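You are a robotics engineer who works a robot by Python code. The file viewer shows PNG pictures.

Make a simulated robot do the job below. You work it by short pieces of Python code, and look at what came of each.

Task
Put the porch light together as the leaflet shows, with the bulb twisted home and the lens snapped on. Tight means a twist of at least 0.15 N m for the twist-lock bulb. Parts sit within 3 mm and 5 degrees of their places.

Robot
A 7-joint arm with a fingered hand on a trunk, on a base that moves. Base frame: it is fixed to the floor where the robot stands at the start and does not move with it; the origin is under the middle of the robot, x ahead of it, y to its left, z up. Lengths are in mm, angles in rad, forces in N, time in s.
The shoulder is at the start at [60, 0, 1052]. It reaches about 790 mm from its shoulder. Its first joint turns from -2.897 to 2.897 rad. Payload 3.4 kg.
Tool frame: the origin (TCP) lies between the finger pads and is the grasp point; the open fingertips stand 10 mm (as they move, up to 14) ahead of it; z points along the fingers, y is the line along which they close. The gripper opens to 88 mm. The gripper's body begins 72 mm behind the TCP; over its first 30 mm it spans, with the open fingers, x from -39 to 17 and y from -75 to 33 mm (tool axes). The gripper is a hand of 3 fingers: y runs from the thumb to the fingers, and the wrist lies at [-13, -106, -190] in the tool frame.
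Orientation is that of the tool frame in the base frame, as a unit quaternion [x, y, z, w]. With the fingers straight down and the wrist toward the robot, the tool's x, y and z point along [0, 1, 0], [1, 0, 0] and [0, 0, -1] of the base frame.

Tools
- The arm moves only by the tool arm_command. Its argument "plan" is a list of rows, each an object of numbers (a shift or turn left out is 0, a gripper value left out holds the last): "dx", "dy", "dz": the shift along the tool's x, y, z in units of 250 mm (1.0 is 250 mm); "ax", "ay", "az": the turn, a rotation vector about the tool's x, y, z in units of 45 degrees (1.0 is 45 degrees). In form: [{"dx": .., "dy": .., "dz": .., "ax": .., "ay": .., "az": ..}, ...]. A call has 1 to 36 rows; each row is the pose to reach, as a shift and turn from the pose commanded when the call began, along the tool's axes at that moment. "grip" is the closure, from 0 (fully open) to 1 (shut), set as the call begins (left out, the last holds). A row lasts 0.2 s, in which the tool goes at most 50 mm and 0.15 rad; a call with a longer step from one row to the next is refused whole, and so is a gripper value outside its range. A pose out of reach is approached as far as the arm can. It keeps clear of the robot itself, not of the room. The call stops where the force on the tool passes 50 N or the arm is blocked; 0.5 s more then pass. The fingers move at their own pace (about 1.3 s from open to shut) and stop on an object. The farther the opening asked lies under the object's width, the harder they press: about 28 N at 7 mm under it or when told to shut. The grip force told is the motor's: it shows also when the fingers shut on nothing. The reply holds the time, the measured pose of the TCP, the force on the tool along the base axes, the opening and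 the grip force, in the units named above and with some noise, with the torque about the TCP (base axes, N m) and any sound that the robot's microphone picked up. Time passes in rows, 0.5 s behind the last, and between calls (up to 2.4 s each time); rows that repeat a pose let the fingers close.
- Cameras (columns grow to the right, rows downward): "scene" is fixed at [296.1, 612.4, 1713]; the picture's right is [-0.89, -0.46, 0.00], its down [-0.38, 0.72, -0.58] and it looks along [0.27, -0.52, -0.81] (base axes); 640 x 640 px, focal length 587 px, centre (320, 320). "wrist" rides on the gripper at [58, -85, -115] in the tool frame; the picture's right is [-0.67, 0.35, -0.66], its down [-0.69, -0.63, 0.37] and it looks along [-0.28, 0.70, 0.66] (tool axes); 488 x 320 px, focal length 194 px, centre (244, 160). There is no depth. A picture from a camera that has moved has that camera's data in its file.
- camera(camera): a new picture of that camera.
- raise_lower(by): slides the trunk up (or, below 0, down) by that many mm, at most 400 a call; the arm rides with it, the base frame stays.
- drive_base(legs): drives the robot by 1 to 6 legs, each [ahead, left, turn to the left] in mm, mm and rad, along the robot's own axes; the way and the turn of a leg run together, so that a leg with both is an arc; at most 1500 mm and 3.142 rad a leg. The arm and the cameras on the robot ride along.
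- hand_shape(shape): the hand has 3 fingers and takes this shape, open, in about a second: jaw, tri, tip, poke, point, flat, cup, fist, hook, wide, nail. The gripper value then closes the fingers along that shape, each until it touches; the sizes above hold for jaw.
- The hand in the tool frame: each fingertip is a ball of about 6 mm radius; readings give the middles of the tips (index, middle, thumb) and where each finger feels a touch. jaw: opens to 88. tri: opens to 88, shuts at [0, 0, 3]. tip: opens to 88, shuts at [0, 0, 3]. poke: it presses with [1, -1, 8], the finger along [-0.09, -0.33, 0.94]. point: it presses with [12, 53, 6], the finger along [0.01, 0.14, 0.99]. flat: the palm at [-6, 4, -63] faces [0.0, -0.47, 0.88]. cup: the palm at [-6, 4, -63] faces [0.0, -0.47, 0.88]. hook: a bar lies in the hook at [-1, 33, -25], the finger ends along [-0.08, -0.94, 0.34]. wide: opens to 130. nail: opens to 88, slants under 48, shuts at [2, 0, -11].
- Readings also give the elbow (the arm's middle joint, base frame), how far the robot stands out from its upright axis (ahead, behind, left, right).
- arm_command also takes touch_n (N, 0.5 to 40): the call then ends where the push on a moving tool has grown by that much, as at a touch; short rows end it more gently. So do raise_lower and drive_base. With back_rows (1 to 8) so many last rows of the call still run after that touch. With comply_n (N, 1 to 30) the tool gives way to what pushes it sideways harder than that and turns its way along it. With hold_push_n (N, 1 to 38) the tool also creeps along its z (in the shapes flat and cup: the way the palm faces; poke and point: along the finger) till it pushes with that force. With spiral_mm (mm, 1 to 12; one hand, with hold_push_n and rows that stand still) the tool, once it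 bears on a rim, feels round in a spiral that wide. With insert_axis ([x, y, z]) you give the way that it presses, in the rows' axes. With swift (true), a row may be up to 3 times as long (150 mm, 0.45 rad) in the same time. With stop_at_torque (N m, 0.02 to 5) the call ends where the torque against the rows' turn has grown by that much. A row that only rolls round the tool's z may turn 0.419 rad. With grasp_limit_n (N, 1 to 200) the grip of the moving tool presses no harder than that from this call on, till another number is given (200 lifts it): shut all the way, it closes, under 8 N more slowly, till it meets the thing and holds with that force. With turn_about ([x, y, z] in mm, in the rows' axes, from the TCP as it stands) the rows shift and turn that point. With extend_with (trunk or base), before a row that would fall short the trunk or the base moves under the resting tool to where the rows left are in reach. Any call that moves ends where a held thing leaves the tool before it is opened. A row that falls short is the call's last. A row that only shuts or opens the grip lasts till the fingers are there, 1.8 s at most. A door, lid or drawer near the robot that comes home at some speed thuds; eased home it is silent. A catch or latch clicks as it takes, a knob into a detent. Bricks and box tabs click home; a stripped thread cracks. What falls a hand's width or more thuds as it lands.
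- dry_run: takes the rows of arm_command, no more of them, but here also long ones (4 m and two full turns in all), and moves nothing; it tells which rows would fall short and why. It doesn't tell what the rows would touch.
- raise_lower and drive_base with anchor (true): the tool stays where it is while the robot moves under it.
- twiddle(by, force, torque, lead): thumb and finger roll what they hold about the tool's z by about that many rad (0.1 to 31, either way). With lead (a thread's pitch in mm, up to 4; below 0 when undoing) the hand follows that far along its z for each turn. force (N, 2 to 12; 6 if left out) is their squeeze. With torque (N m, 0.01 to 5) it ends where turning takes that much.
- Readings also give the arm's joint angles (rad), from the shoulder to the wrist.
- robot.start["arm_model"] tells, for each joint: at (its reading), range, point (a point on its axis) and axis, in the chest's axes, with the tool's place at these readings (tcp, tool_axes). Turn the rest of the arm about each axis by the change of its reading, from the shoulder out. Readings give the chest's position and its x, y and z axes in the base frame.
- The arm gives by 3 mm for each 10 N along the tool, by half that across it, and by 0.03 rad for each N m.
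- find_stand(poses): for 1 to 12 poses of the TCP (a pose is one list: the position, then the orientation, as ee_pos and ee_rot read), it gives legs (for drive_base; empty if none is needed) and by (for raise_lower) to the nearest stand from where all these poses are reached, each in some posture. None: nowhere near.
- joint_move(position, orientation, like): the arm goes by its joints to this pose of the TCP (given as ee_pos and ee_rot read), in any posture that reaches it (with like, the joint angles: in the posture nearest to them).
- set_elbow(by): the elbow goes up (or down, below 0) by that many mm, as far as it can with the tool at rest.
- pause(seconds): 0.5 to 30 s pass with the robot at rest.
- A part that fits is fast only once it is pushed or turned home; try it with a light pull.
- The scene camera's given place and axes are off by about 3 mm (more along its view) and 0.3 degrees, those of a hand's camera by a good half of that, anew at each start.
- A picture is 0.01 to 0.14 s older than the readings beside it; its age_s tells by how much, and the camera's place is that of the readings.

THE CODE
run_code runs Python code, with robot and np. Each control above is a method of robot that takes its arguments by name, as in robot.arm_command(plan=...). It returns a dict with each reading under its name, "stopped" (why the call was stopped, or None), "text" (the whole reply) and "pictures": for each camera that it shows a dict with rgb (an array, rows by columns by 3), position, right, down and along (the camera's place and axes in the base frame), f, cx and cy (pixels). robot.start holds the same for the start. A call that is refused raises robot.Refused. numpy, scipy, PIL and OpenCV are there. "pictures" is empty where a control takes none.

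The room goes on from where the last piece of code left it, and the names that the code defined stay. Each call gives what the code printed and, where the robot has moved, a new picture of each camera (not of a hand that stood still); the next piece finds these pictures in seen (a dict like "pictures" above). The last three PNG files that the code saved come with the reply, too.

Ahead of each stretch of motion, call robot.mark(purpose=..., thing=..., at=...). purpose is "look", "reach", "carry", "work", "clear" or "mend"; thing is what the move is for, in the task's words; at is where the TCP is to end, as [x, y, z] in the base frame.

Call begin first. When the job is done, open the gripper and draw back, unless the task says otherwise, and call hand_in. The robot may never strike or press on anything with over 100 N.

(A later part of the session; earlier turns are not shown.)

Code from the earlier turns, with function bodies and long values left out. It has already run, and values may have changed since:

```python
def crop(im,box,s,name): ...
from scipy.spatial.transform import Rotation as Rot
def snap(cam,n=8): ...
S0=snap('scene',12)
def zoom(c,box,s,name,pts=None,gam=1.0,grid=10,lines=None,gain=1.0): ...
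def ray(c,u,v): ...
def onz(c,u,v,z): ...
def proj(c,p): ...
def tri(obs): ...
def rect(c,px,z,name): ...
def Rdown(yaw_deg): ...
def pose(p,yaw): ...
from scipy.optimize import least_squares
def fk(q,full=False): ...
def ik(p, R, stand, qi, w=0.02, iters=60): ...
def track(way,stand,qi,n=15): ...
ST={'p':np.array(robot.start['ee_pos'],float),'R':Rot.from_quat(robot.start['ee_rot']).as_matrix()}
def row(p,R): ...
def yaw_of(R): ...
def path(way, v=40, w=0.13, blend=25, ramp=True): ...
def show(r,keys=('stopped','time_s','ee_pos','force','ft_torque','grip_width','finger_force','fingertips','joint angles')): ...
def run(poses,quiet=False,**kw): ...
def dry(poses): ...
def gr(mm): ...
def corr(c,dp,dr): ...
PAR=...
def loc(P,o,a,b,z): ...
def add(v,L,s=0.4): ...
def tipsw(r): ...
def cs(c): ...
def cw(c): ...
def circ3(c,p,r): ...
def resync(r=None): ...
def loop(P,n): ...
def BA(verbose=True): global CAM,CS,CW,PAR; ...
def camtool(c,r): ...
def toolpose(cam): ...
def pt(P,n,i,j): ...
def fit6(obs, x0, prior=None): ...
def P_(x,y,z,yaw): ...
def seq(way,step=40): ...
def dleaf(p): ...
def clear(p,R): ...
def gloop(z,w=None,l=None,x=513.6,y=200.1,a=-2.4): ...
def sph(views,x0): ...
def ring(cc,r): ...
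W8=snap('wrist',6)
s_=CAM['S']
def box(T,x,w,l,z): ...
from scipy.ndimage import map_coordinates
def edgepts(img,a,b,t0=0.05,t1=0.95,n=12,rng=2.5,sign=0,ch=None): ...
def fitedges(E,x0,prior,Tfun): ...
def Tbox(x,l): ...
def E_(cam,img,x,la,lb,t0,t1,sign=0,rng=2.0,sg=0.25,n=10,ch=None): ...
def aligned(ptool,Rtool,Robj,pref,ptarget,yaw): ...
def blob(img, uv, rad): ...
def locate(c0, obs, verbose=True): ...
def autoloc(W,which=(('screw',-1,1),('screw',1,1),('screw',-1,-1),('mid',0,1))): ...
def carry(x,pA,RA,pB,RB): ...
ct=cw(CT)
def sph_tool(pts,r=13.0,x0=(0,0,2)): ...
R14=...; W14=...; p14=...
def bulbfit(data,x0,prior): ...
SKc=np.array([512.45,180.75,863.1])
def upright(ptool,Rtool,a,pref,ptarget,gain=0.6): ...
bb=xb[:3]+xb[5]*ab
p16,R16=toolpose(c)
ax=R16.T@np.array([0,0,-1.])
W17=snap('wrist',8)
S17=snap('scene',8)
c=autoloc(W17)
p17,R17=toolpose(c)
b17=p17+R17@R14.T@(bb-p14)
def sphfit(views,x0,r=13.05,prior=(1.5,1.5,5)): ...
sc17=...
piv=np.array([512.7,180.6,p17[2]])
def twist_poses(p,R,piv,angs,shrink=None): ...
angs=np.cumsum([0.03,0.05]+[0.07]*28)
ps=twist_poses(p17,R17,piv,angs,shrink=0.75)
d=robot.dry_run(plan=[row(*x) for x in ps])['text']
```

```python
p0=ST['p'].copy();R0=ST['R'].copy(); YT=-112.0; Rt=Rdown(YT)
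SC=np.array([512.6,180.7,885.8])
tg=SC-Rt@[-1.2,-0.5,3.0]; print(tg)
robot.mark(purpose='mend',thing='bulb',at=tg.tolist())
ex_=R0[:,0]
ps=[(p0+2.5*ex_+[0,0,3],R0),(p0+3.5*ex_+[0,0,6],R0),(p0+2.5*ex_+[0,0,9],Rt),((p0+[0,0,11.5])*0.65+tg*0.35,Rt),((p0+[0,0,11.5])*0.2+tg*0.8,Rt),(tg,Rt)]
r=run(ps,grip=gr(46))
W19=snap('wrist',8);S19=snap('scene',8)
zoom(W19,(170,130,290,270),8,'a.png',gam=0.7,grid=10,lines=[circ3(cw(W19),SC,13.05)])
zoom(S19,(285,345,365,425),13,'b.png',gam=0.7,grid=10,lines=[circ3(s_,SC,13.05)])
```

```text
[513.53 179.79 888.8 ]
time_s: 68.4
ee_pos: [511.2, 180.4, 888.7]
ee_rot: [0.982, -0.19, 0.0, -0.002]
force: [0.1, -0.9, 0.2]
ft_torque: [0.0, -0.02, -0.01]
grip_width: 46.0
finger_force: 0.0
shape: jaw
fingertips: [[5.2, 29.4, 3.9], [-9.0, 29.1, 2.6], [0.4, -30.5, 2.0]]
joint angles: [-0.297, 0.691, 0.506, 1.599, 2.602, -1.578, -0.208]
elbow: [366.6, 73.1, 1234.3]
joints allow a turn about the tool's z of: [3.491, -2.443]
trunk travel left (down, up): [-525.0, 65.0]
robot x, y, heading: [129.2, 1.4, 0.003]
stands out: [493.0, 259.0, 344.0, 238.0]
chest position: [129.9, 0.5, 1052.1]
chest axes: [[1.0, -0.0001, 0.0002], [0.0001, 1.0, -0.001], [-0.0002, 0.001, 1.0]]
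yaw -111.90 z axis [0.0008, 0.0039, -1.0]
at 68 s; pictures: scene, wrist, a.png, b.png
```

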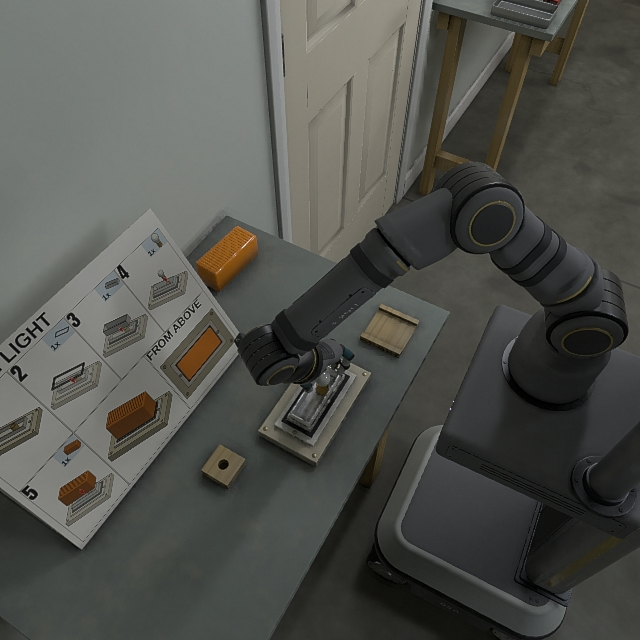

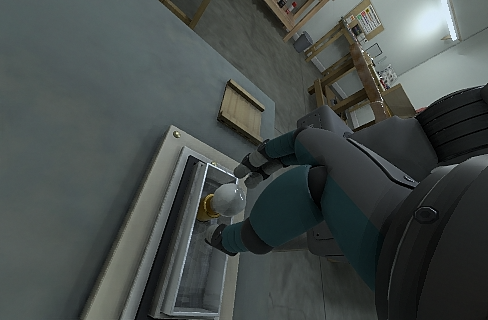

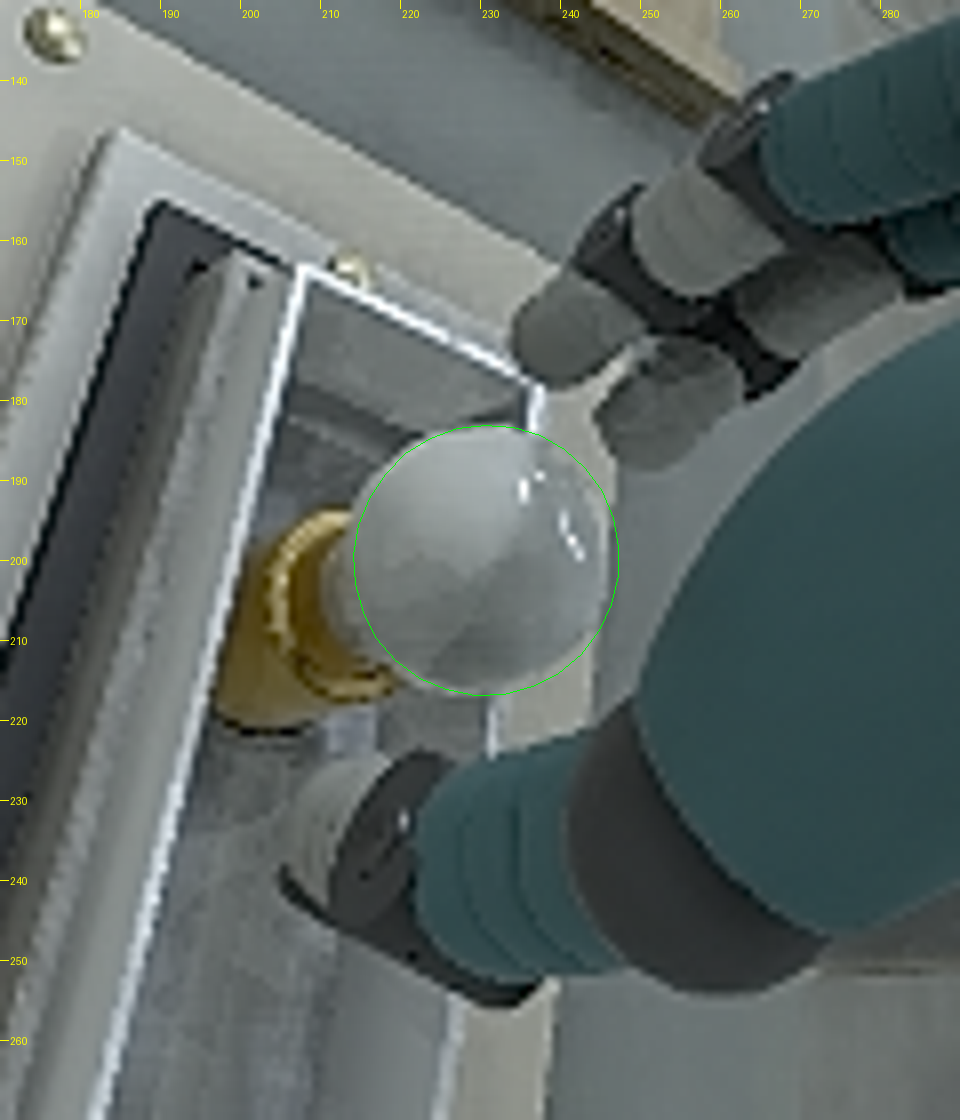

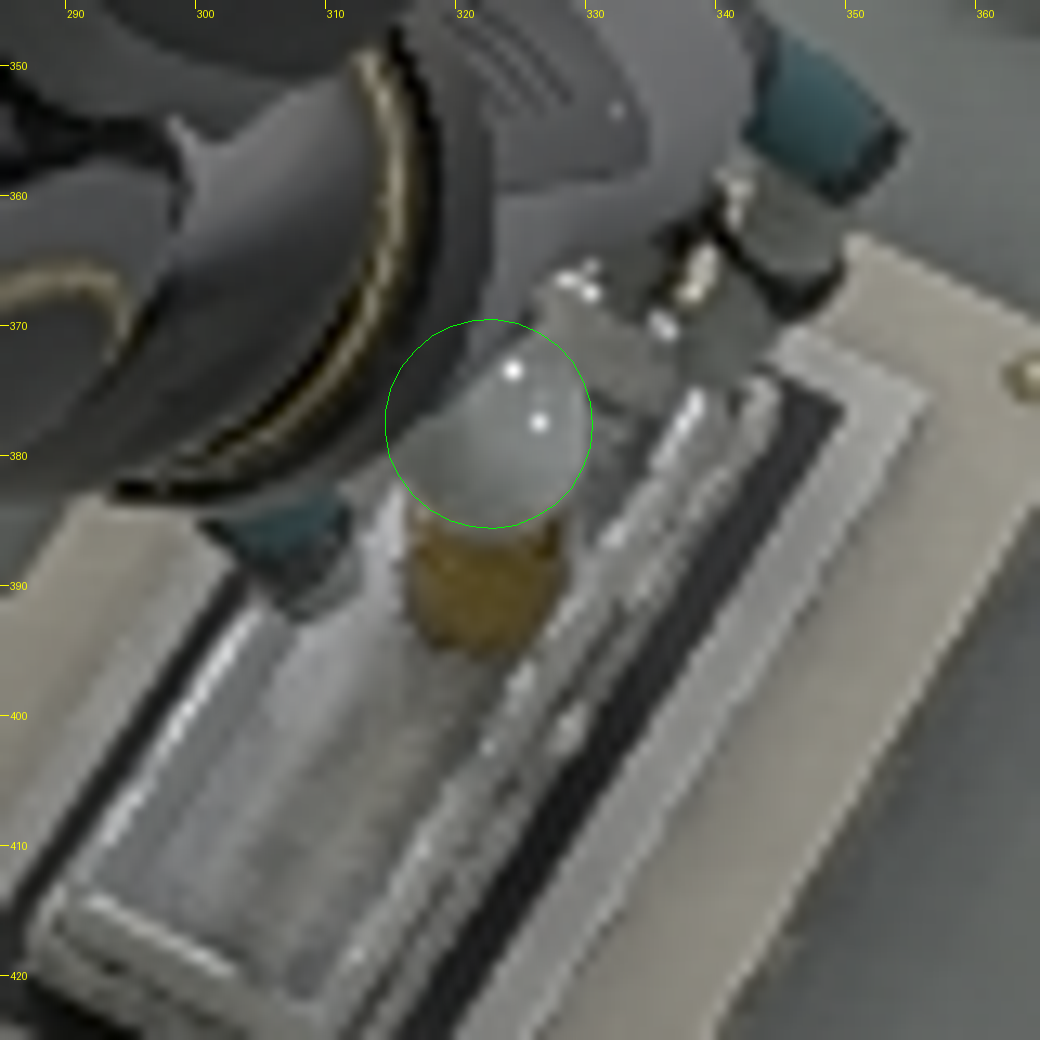

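```python
def rot_xy(x,a,b): return x
xr=np.array([513.8,200.4,868.2,0,0,-2.6,18.06,54.13,23.9])
c=locate(cw(W19),[('screw',1,-1,176.6,134.1,.4),('mid',0,-1,213.7,164,.8),('plate',1,-1,184.7,145.7,.7),('rim',1,-1,198.5,161.8,.8)])
p19,R19=toolpose(c); print('tool',p19,yaw_of(R19),R19[:,2])
outl=[(229.7,183),(246.2,200),(229.5,216.8),(217.5,188.7),(241.2,211.8),(241.5,188.2),(221,214.3)]
sc19=sphfit([(c,outl),(s_,[(330.3,377.5),(327.8,383.5)])],np.array([512.5,180.75,885.5]),prior=(1,1,5))
print('in tool',R19.T@(sc19-p19)); sph_tool(outl)
zoom(W19,(140,110,290,320),5,'a.png',gam=0.7,grid=10,lines=[circ3(c,sc19,13.05),proj(c,ring(SKc,7.5)),proj(c,box(Tbox,xr,1,1,0)),proj(c,gloop(847.5)),proj(c,ring([SKc[0],SKc[1],sc19[2]-17.5],7))])
```

```text
cam fix [ 0.43 -0.11  0.  ] [ 0.    0.02 -0.  ] res [-0.1  0.2  0.4  0.6 -0.8 -0.2  1.1 -0.8]
tool [511.47 181.36 888.68] -111.94124110868914 [ 0.  0. -1.]
sphere [512.91 180.47 885.36] [-0.1 -0.1 -0.2 -0.4 -0.2 -0.5 -0.6 -0.5 -0.2  0.4 -0.3 -0. ] [0.34 0.26 0.49]
in tool [1.66 0.31 3.32]
sphere in tool [1.41 0.65 3.75] [ 0.1  0.   0.1 -0.   0.  -0.1 -0.1]
at 68 s; pictures: a.png
```

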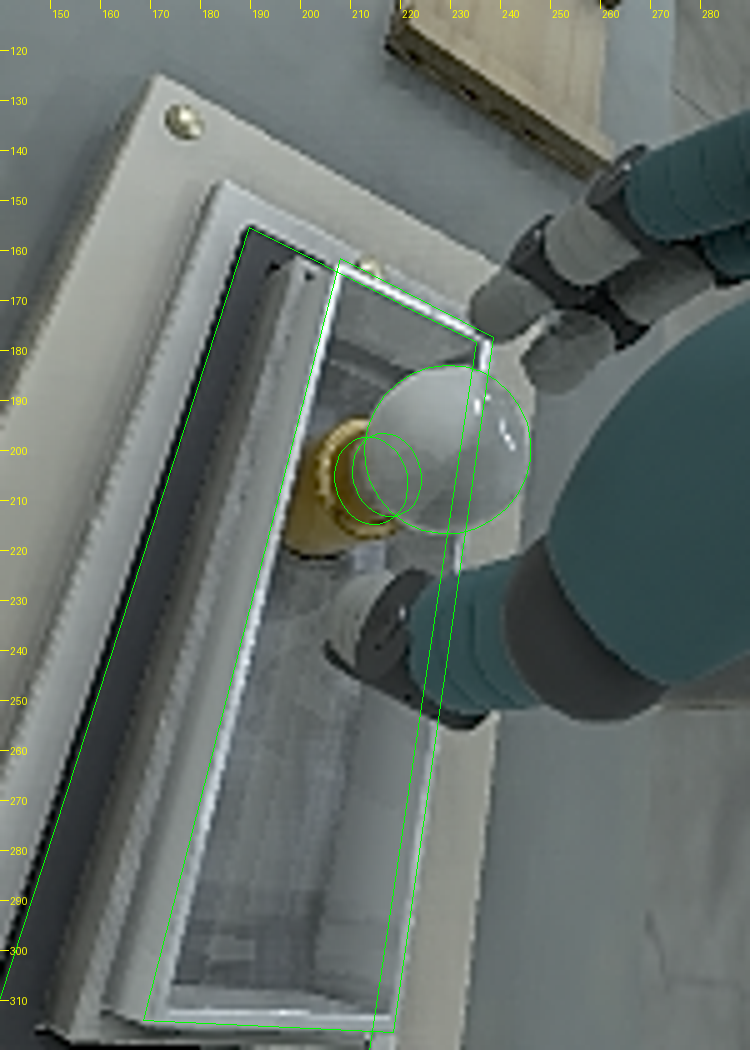

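```python
ST['p']=p19.copy();ST['R']=R19.copy()
tg=p19+R19@[2.5,0.9,0.5]
robot.mark(purpose='mend',thing='bulb',at=tg.tolist())
r=run([(tg,R19)])
W20=snap('wrist',8)
def sph_auto(W,x0):
    uv=proj(ct,np.array(x0,float))[0]; g=W['rgb'].mean(2); P=[]
    for t in np.radians([-130,-110,-90,-70,75,95,115]):
        s=np.arange(13,21,0.1);q=uv+s[:,None]*[np.cos(t),np.sin(t)]
        pr=map_coordinates(g,[q[:,1]-.5,q[:,0]-.5],order=3);gd=np.abs(pr[10:]-pr[:-10]);P.append(q[5:-5][np.argmax(gd)])
    return np.array(P)
P=sph_auto(W20,[-1,-0.4,3]); st=sph_tool(P,13.05)
zoom(W20,(190,160,280,250),11,'a.png',gam=0.7,grid=10,pts=P,lines=[circ3(ct,np.array([-1.2,-0.5,3.0]),13.05)])
```

```text
time_s: 69.0
ee_pos: [511.7, 179.9, 888.5]
ee_rot: [0.982, -0.19, 0.0, -0.002]
force: [0.9, 0.0, -0.4]
ft_torque: [-0.01, 0.01, -0.01]
grip_width: 46.0
finger_force: 0.2
shape: jaw
fingertips: [[5.2, 29.4, 3.9], [-9.0, 29.1, 2.6], [0.4, -30.5, 2.0]]
joint angles: [-0.295, 0.695, 0.504, 1.593, 2.601, -1.578, -0.213]
elbow: [366.6, 69.3, 1232.0]
joints allow a turn about the tool's z of: [3.491, -2.443]
trunk travel left (down, up): [-525.0, 65.0]
robot x, y, heading: [129.2, 1.4, 0.003]
stands out: [495.0, 259.0, 343.0, 238.0]
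chest position: [130.0, 0.5, 1052.1]
chest axes: [[1.0, 0.0, 0.0001], [0.0, 1.0, -0.001], [-0.0001, 0.001, 1.0]]
yaw -111.90 z axis [0.0008, 0.0039, -1.0]
sphere in tool [-1.02  0.23  3.43] [-0.  -0.3 -0.2  0.5 -0.5  0.   0.4]
at 69 s; pictures: scene, wrist, a.png
```

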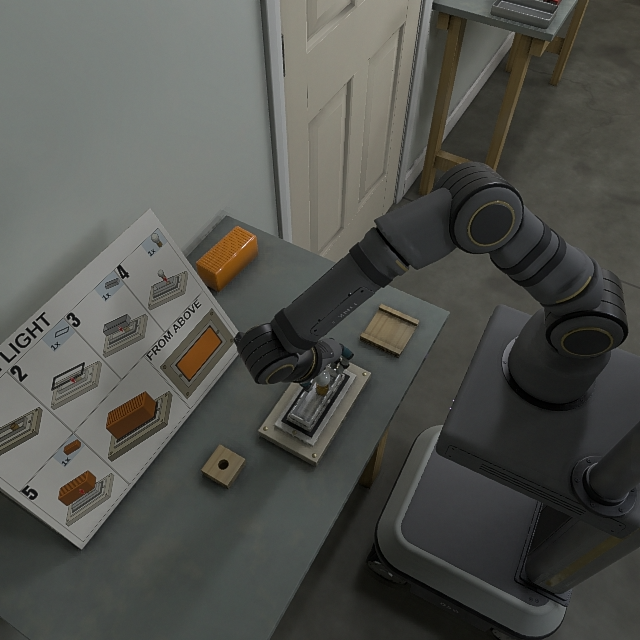

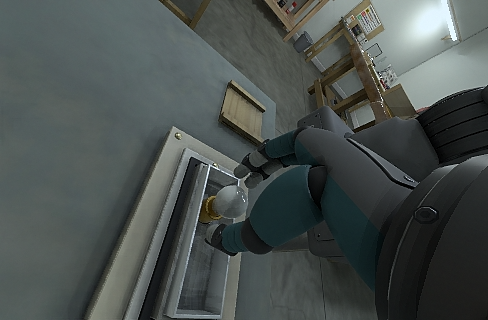

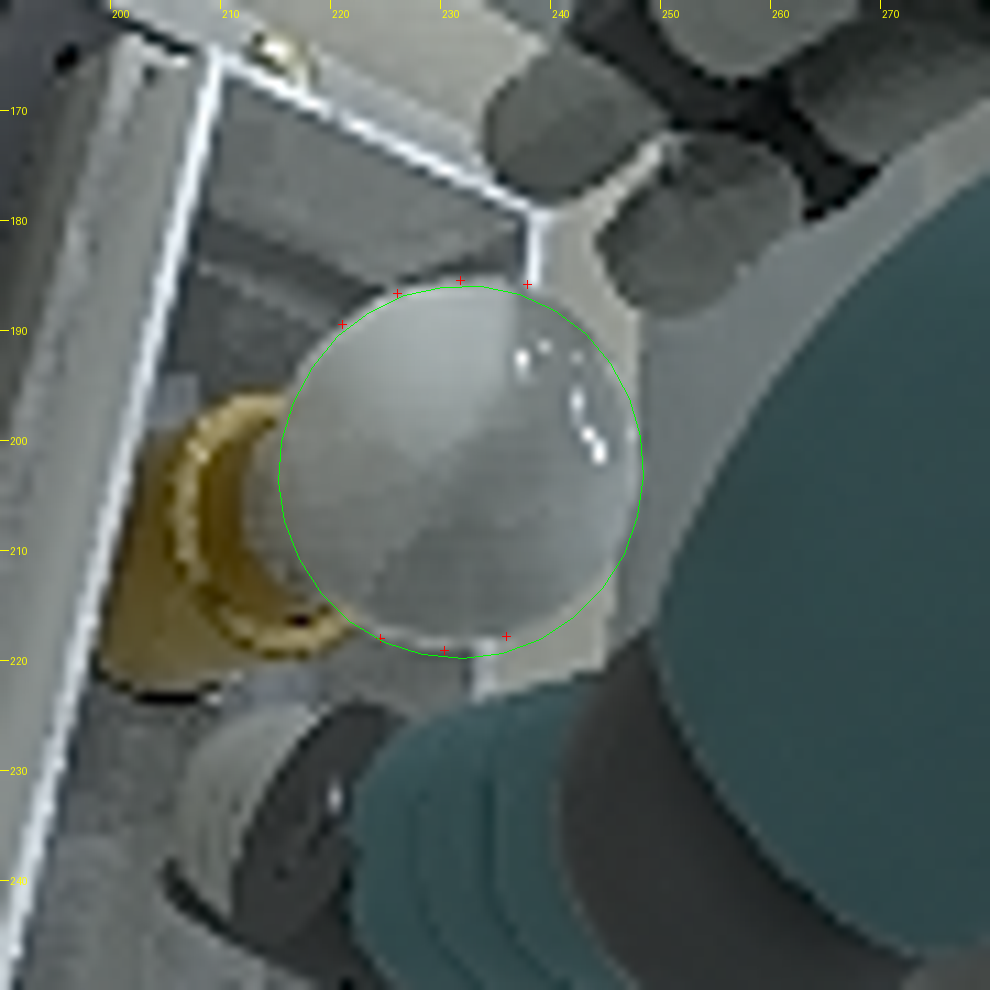

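```python
robot.mark(purpose='work',thing='bulb',at=ST['p'].tolist())
r=run([(ST['p'],ST['R'])],grip=1.0,grasp_limit_n=26)
if all(isinstance(t,(list,tuple)) for t in r.get('touch',[None])):
    piv=ST['p']+ST['R']@[-1.0,0.2,0]
    ps=twist_poses(ST['p'],ST['R'],piv,np.cumsum([0.04]*9))
    r=run(ps,stop_at_torque=0.22)
W21=snap('wrist',6)
zoom(W21,(190,160,280,250),11,'a.png',gam=0.7,grid=10,lines=[circ3(ct,np.array([-1.2,-0.5,3.0]),13.05)])
```

```text
time_s: 71.0
ee_pos: [515.0, 178.6, 888.3]
ee_rot: [0.982, -0.189, 0.0, -0.003]
force: [4.1, -2.7, -0.1]
mean force: [0.45, -0.83, 0.12]
ft_torque: [0.03, -0.07, 0.13]
grip_width: 15.2
finger_force: 25.5
shape: jaw
fingertips: [[0.9, 14.5, 4.0], [-9.6, 14.7, 3.0], [-2.0, -17.0, 2.5]]
touch: [[-0.1, 11.4, 3.4], [-8.2, 10.7, 3.2], [-0.4, -13.6, 3.1]]
joint angles: [-0.293, 0.695, 0.504, 1.595, 2.597, -1.576, -0.215]
elbow: [371.3, 72.2, 1231.6]
joints allow a turn about the tool's z of: [3.491, -2.443]
trunk travel left (down, up): [-525.0, 65.0]
robot x, y, heading: [129.2, 1.4, 0.003]
stands out: [496.0, 259.0, 341.0, 238.0]
chest position: [131.6, -0.2, 1051.4]
chest axes: [[1.0, -0.0001, -0.0004], [0.0001, 1.0, -0.0005], [0.0004, 0.0005, 1.0]]
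yaw -111.79 z axis [0.0011, 0.0059, -1.0]
time_s: 73.5
ee_pos: [513.8, 179.0, 889.6]
ee_rot: [0.933, -0.361, -0.001, 0.0]
force: [0.9, -5.3, 0.8]
ft_torque: [0.0, 0.0, 0.23]
grip_width: 14.2
finger_force: 26.5
shape: jaw
fingertips: [[6.6, 12.2, 3.8], [-9.6, 14.7, 3.0], [-3.9, -16.1, 2.2]]
touch: [[5.9, 9.7, 2.1], [-7.9, 11.3, 3.3], [-3.2, -13.7, 2.6]]
joint angles: [-0.237, 0.761, 0.515, 1.487, 2.744, -1.648, 0.021]
elbow: [379.9, 62.9, 1218.1]
joints allow a turn about the tool's z of: [3.142, -2.793]
trunk travel left (down, up): [-525.0, 65.0]
robot x, y, heading: [129.2, 1.4, 0.003]
stands out: [514.0, 259.0, 326.0, 238.0]
chest position: [130.8, 0.1, 1050.7]
chest axes: [[1.0, -0.0001, -0.0002], [0.0001, 1.0, -0.0004], [0.0002, 0.0004, 1.0]]
yaw -132.31 z axis [-0.0019, 0.0007, -1.0]
at 73 s; pictures: scene, wrist, a.png
```

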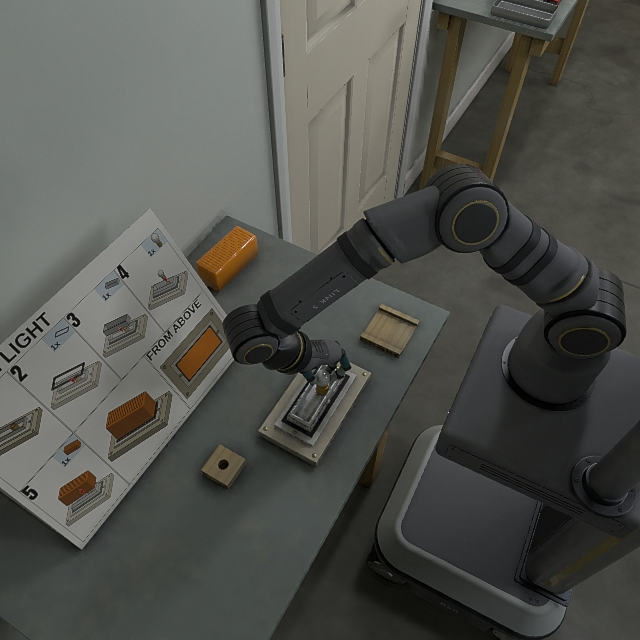

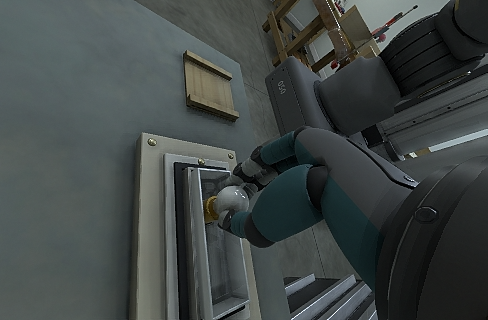

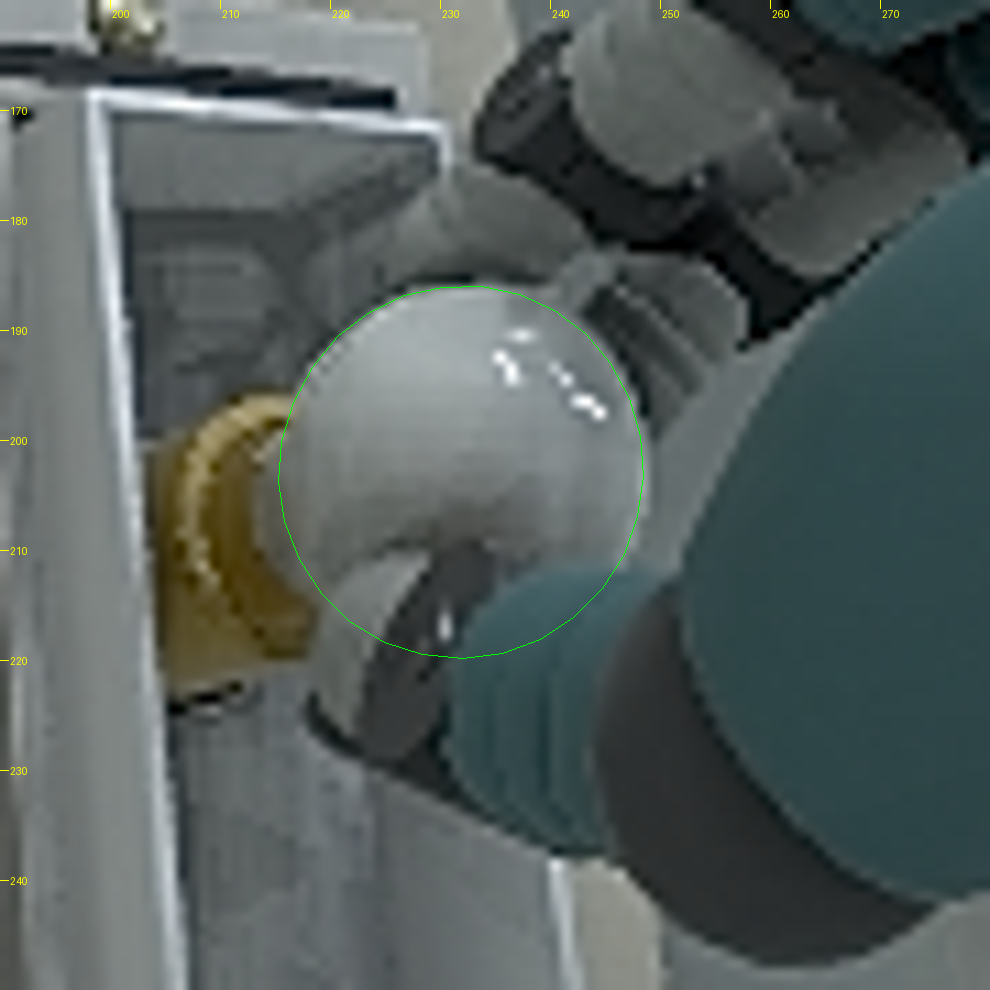

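```python
piv=ST['p']+ST['R']@[-1.0,0.2,0]
ps=twist_poses(ST['p'],ST['R'],piv,[0.03,0.06,0.09,0.09,0.09])
r=run(ps,stop_at_torque=0.12)
W22=snap('wrist',6)
zoom(W22,(190,160,280,250),11,'a.png',gam=0.7,grid=10,lines=[circ3(ct,np.array([-1.2,-0.5,3.0]),13.05)])
```

```text
time_s: 75.1
ee_pos: [514.4, 178.4, 888.8]
ee_rot: [0.918, -0.396, 0.002, -0.005]
force: [1.2, -3.9, -0.1]
mean force: [2.36, -4.75, -0.11]
ft_torque: [0.08, -0.05, 0.34]
grip_width: 14.2
finger_force: 25.9
shape: jaw
fingertips: [[6.4, 12.1, 4.2], [-9.2, 13.9, 3.0], [-0.8, -16.2, 2.8]]
touch: [[4.8, 9.9, 2.6], [-8.5, 10.7, 3.2], [-0.1, -11.7, 1.9]]
joint angles: [-0.168, 0.785, 0.59, 1.48, 2.735, -1.653, 0.099]
elbow: [389.5, 54.9, 1215.9]
joints allow a turn about the tool's z of: [3.142, -2.793]
trunk travel left (down, up): [-525.0, 65.0]
robot x, y, heading: [129.2, 1.4, 0.003]
stands out: [516.0, 259.0, 318.0, 238.0]
chest position: [130.1, -0.5, 1051.4]
chest axes: [[1.0, 0.0, 0.0], [0.0, 1.0, -0.0005], [0.0, 0.0005, 1.0]]
stopped in row 5: the torque grew by the amount asked; the commanded pose is now the measured one
yaw -136.67 z axis [0.0076, 0.0076, -0.9999]
at 75 s; pictures: scene, wrist, a.png
```

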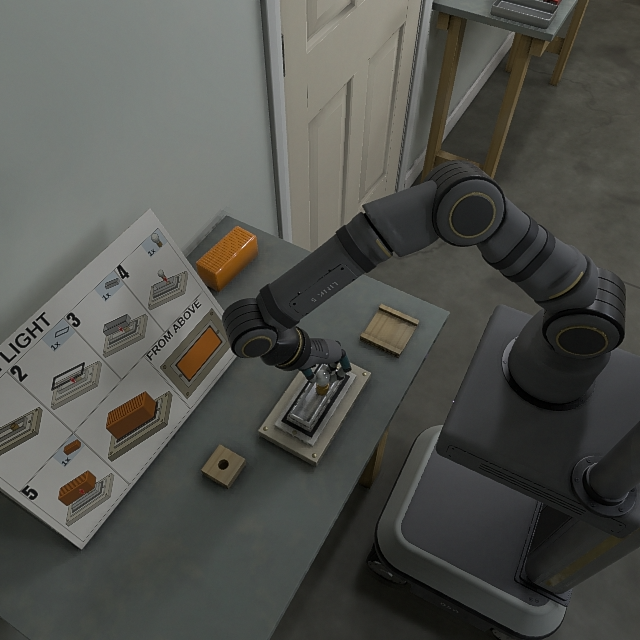

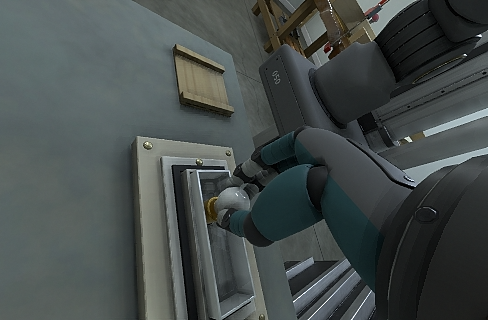

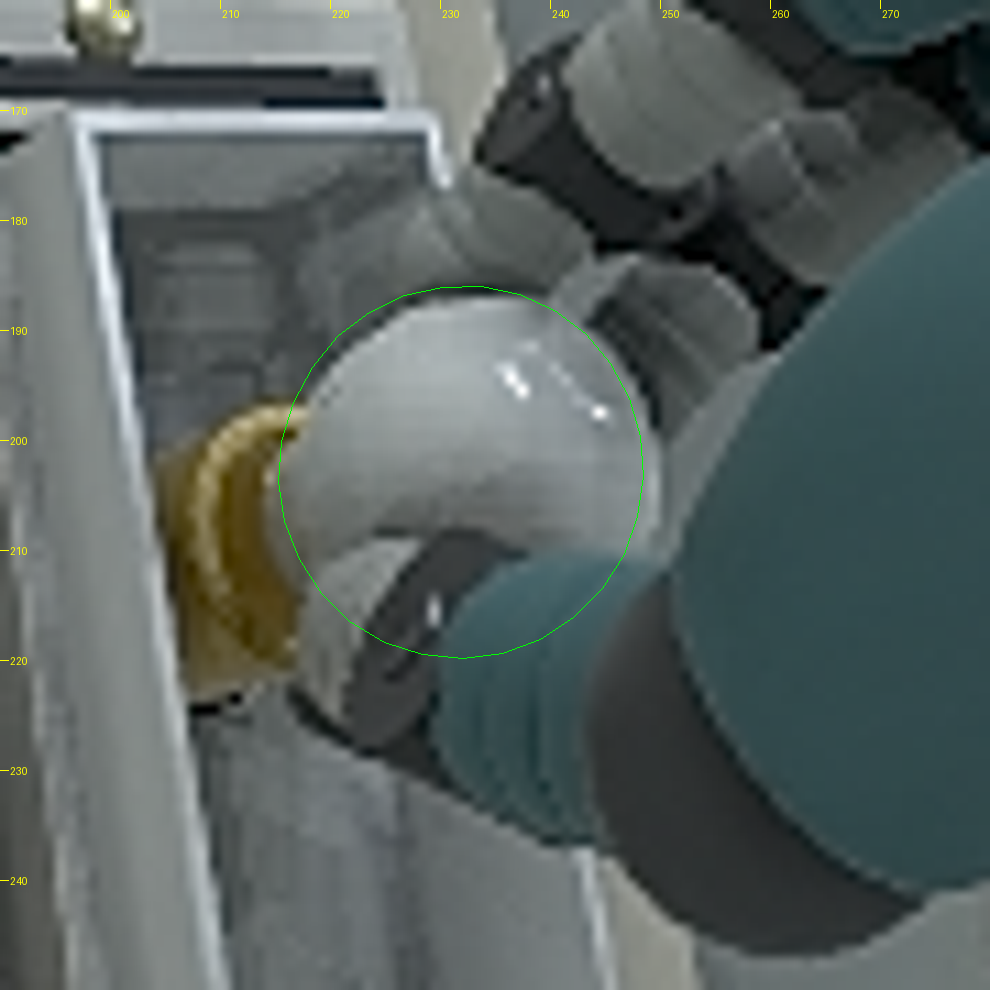

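```python
c14=autoloc(W14)
zoom(W14,(185,200,220,232),28,'a.png',gam=0.45,grid=5,lines=[proj(c14,ring([SKc[0],SKc[1],z],7.5)) for z in (847,851)])
# lens pose from silhouettes
xl=np.array([PAR['lx'],PAR['ly'],PAR['lz'],0,0,PAR['la'],25,61,55])
zoom(S0,(185,215,270,300),12,'b.png',gam=0.8,grid=10,lines=[proj(s_,box(Tbox,xl,1,1,0)),proj(s_,box(Tbox,xl,1,1,-1))])
zoom(W8,(0,0,180,300),3.6,'c.png',gam=0.8,grid=20,lines=[proj(CAM['W8'],box(Tbox,xl,1,1,0)),proj(CAM['W8'],box(Tbox,xl,1,1,-1))])
p0=ST['p'].copy()
ps=path([((p0[0],p0[1],926),-134),((660,85,930),-70),((811.7,7,915),-8.1),((811.7,7,897),-8.1)],v=40,w=0.14,blend=22)
print(len(ps),np.min([clear(*x) for x in ps],0)); dry(ps+[P_(811.7,7,867,-8.1),P_(811.7,7,930,-8.1),P_(700,50,965,-6),P_(514,201,965,-2.6),P_(514,201,890,-2.6)])
```

```text
screw -1 1 [ 59.75 168.01] [ 59.36 167.29]
screw 1 1 [153.01 121.57] [152.88 121.57]
screw -1 -1 [206.85 307.46] [206.85 307.42]
mid 0 1 [129.18 151.1 ] [129.04 151.18]
cam fix [0.01 0.32 0.15] [ 0.04  0.01 -0.01] res [ 0.4  1.4  0.1 -0.7 -0.4  0.  -0.1 -1.1]
19 [173 135  79 121  76]
every row is in reach
fingertips at the last pose, as now bent (base frame): [[525.0, 207.0, 885.0], [526.0, 191.0, 886.0], [497.0, 201.0, 887.0]]
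at 75 s; pictures: scene, wrist, a.png, b.png, c.png
```

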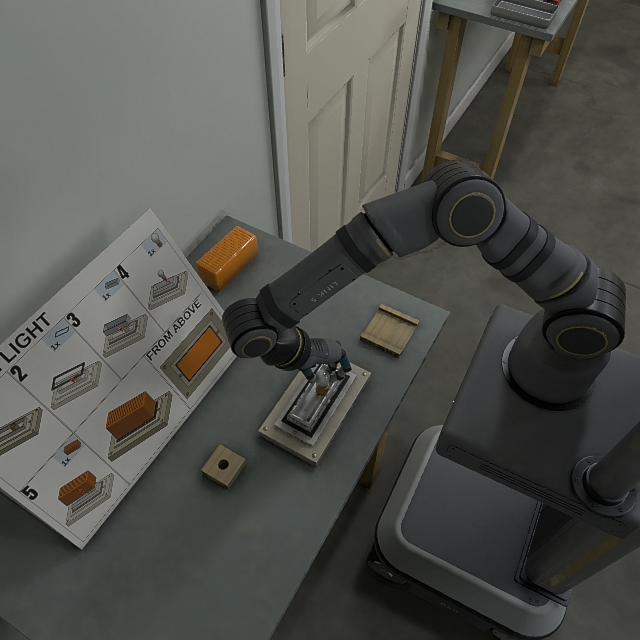

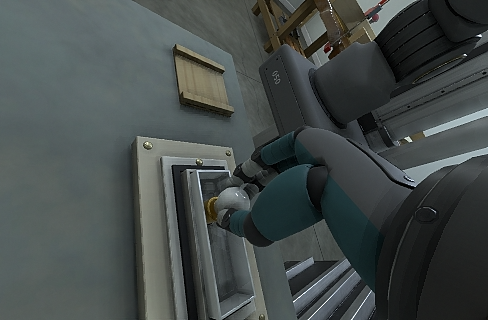

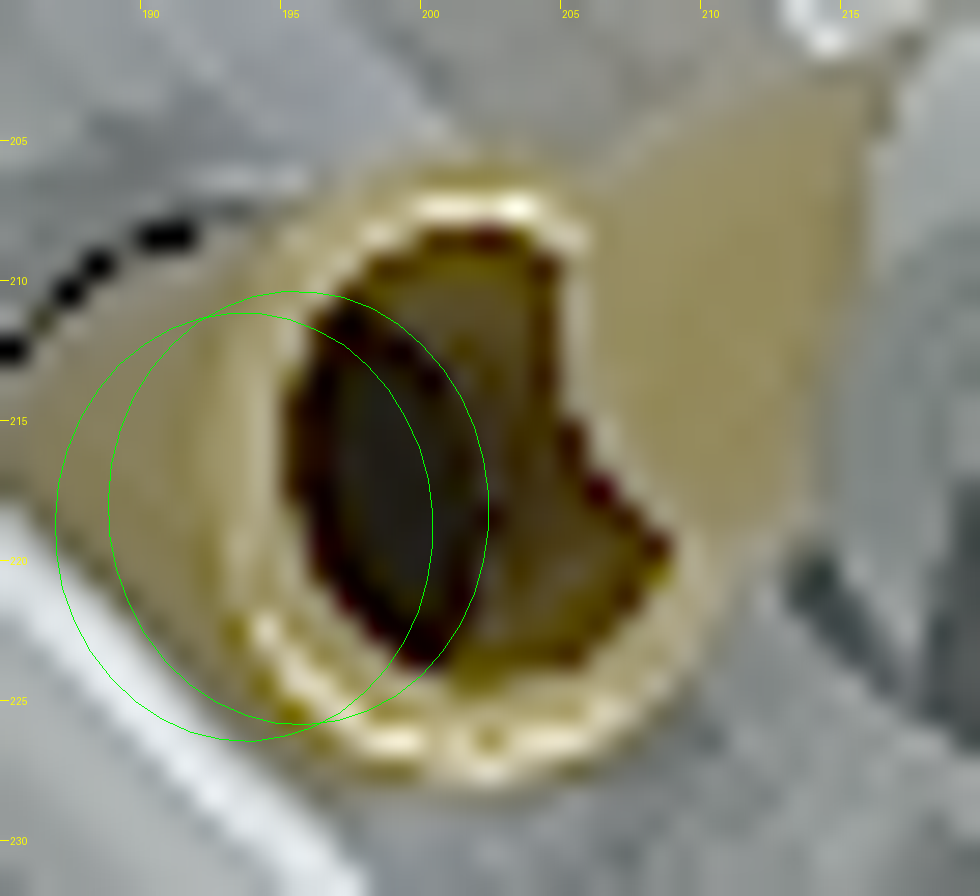

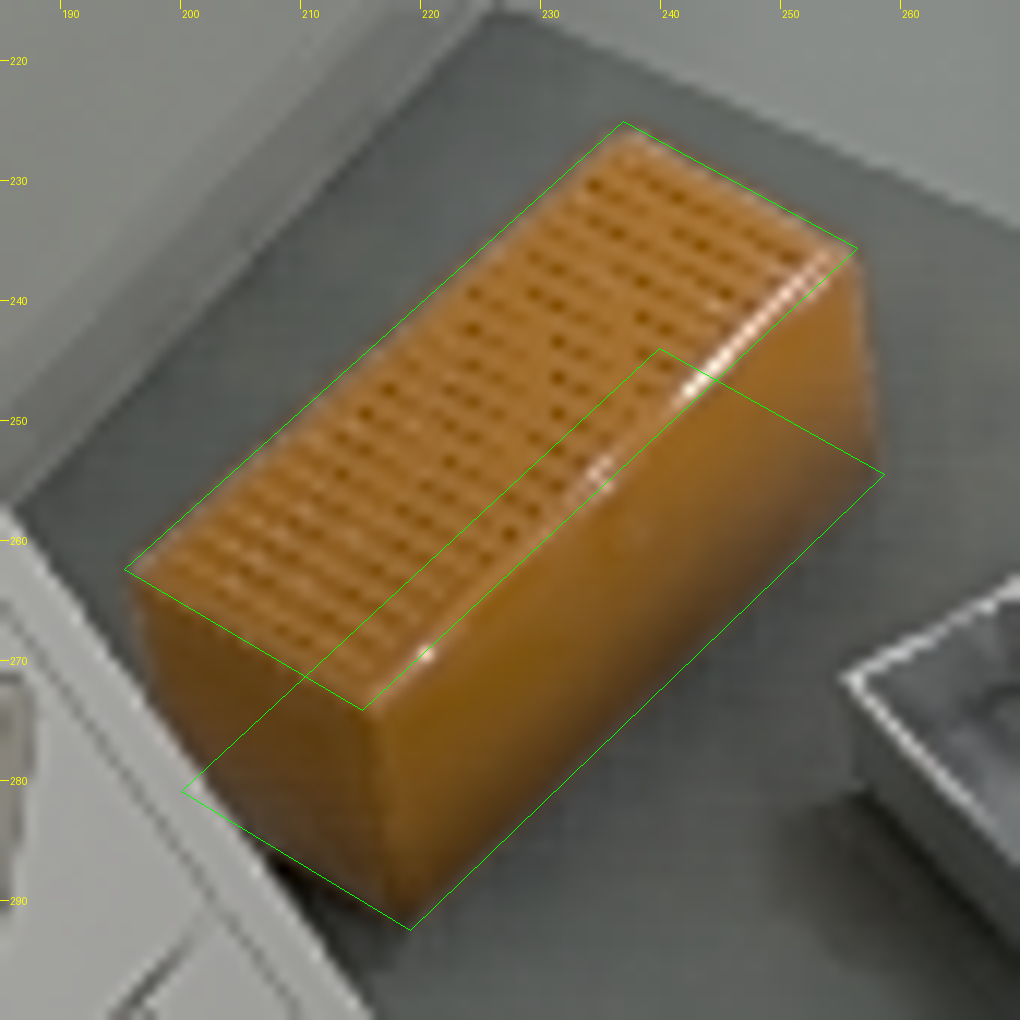

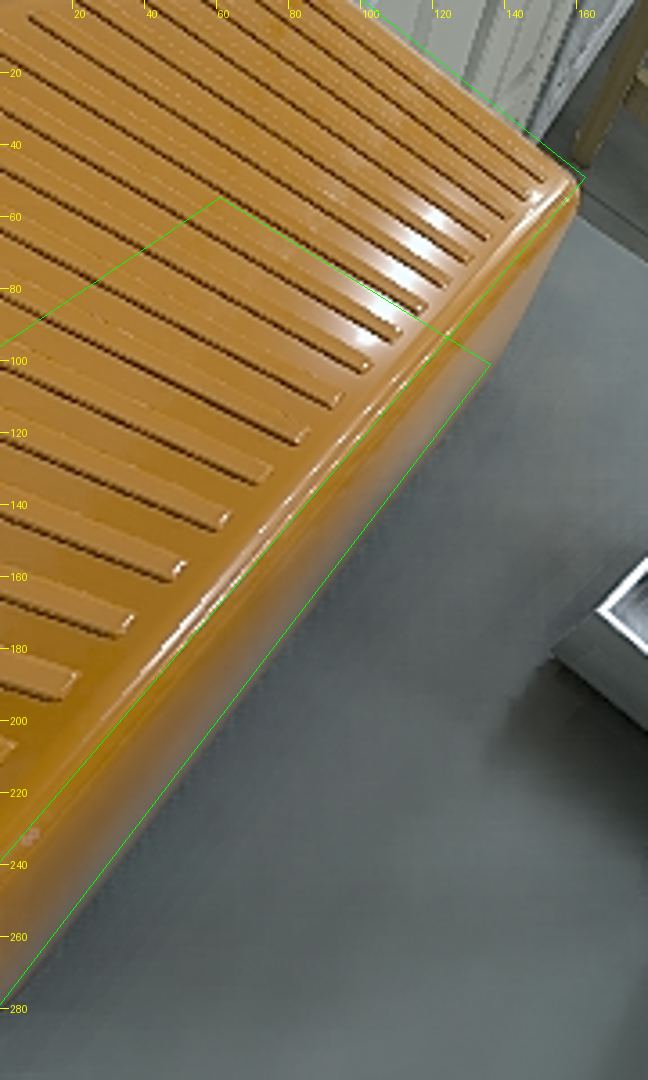

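```python
robot.mark(purpose='clear',thing='bulb',at=[514,178,926])
r=run([(ST['p'],ST['R'])],grip=gr(40),quiet=True); print(r['grip_width'],r['force'],r['ft_torque'])
robot.mark(purpose='reach',thing='lens',at=[811.7,7,897])
p0=ST['p'].copy()
ps=path([((p0[0],p0[1],926),-134),((660,85,930),-70),((811.7,7,915),-8.1),((811.7,7,897),-8.1)],v=40,w=0.14,blend=22)
r=run(ps,grip=gr(70))
W23=snap('wrist',8);S23=snap('scene',8)
c=cw(W23)
zoom(W23,(110,100,320,320),5,'a.png',gam=0.7,grid=10,lines=[proj(c,box(Tbox,xl,1,1,0)),proj(c,box(Tbox,xl,1,1,-1))])
zoom(S23,(270,350,370,450),10,'b.png',gam=0.7,grid=10)
```

```text
40.9 [-0.6, -0.2, -0.3] [-0.01, 0.01, -0.01]
time_s: 81.1
ee_pos: [808.4, 3.3, 895.7]
ee_rot: [0.76, 0.65, -0.001, -0.001]
force: [0.1, -0.1, -0.2]
ft_torque: [-0.01, -0.02, 0.0]
grip_width: 68.1
finger_force: 0.1
shape: jaw
fingertips: [[4.9, 41.7, 3.1], [-9.3, 40.5, 2.2], [0.9, -41.1, 2.0]]
joint angles: [0.433, 1.014, 0.798, 1.178, 1.969, -0.695, -2.353]
elbow: [409.5, -76.0, 1170.1]
joints allow a turn about the tool's z of: [0.873, -0.349]
trunk travel left (down, up): [-525.0, 65.0]
robot x, y, heading: [129.2, 1.4, 0.003]
stands out: [740.0, 259.0, 238.0, 238.0]
chest position: [130.3, -0.6, 1051.4]
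chest axes: [[1.0, -0.0001, -0.0001], [0.0001, 1.0, -0.0004], [0.0001, 0.0004, 1.0]]
yaw -8.92 z axis [-0.0028, 0.0002, -1.0]
at 81 s; pictures: scene, wrist, a.png, b.png
```

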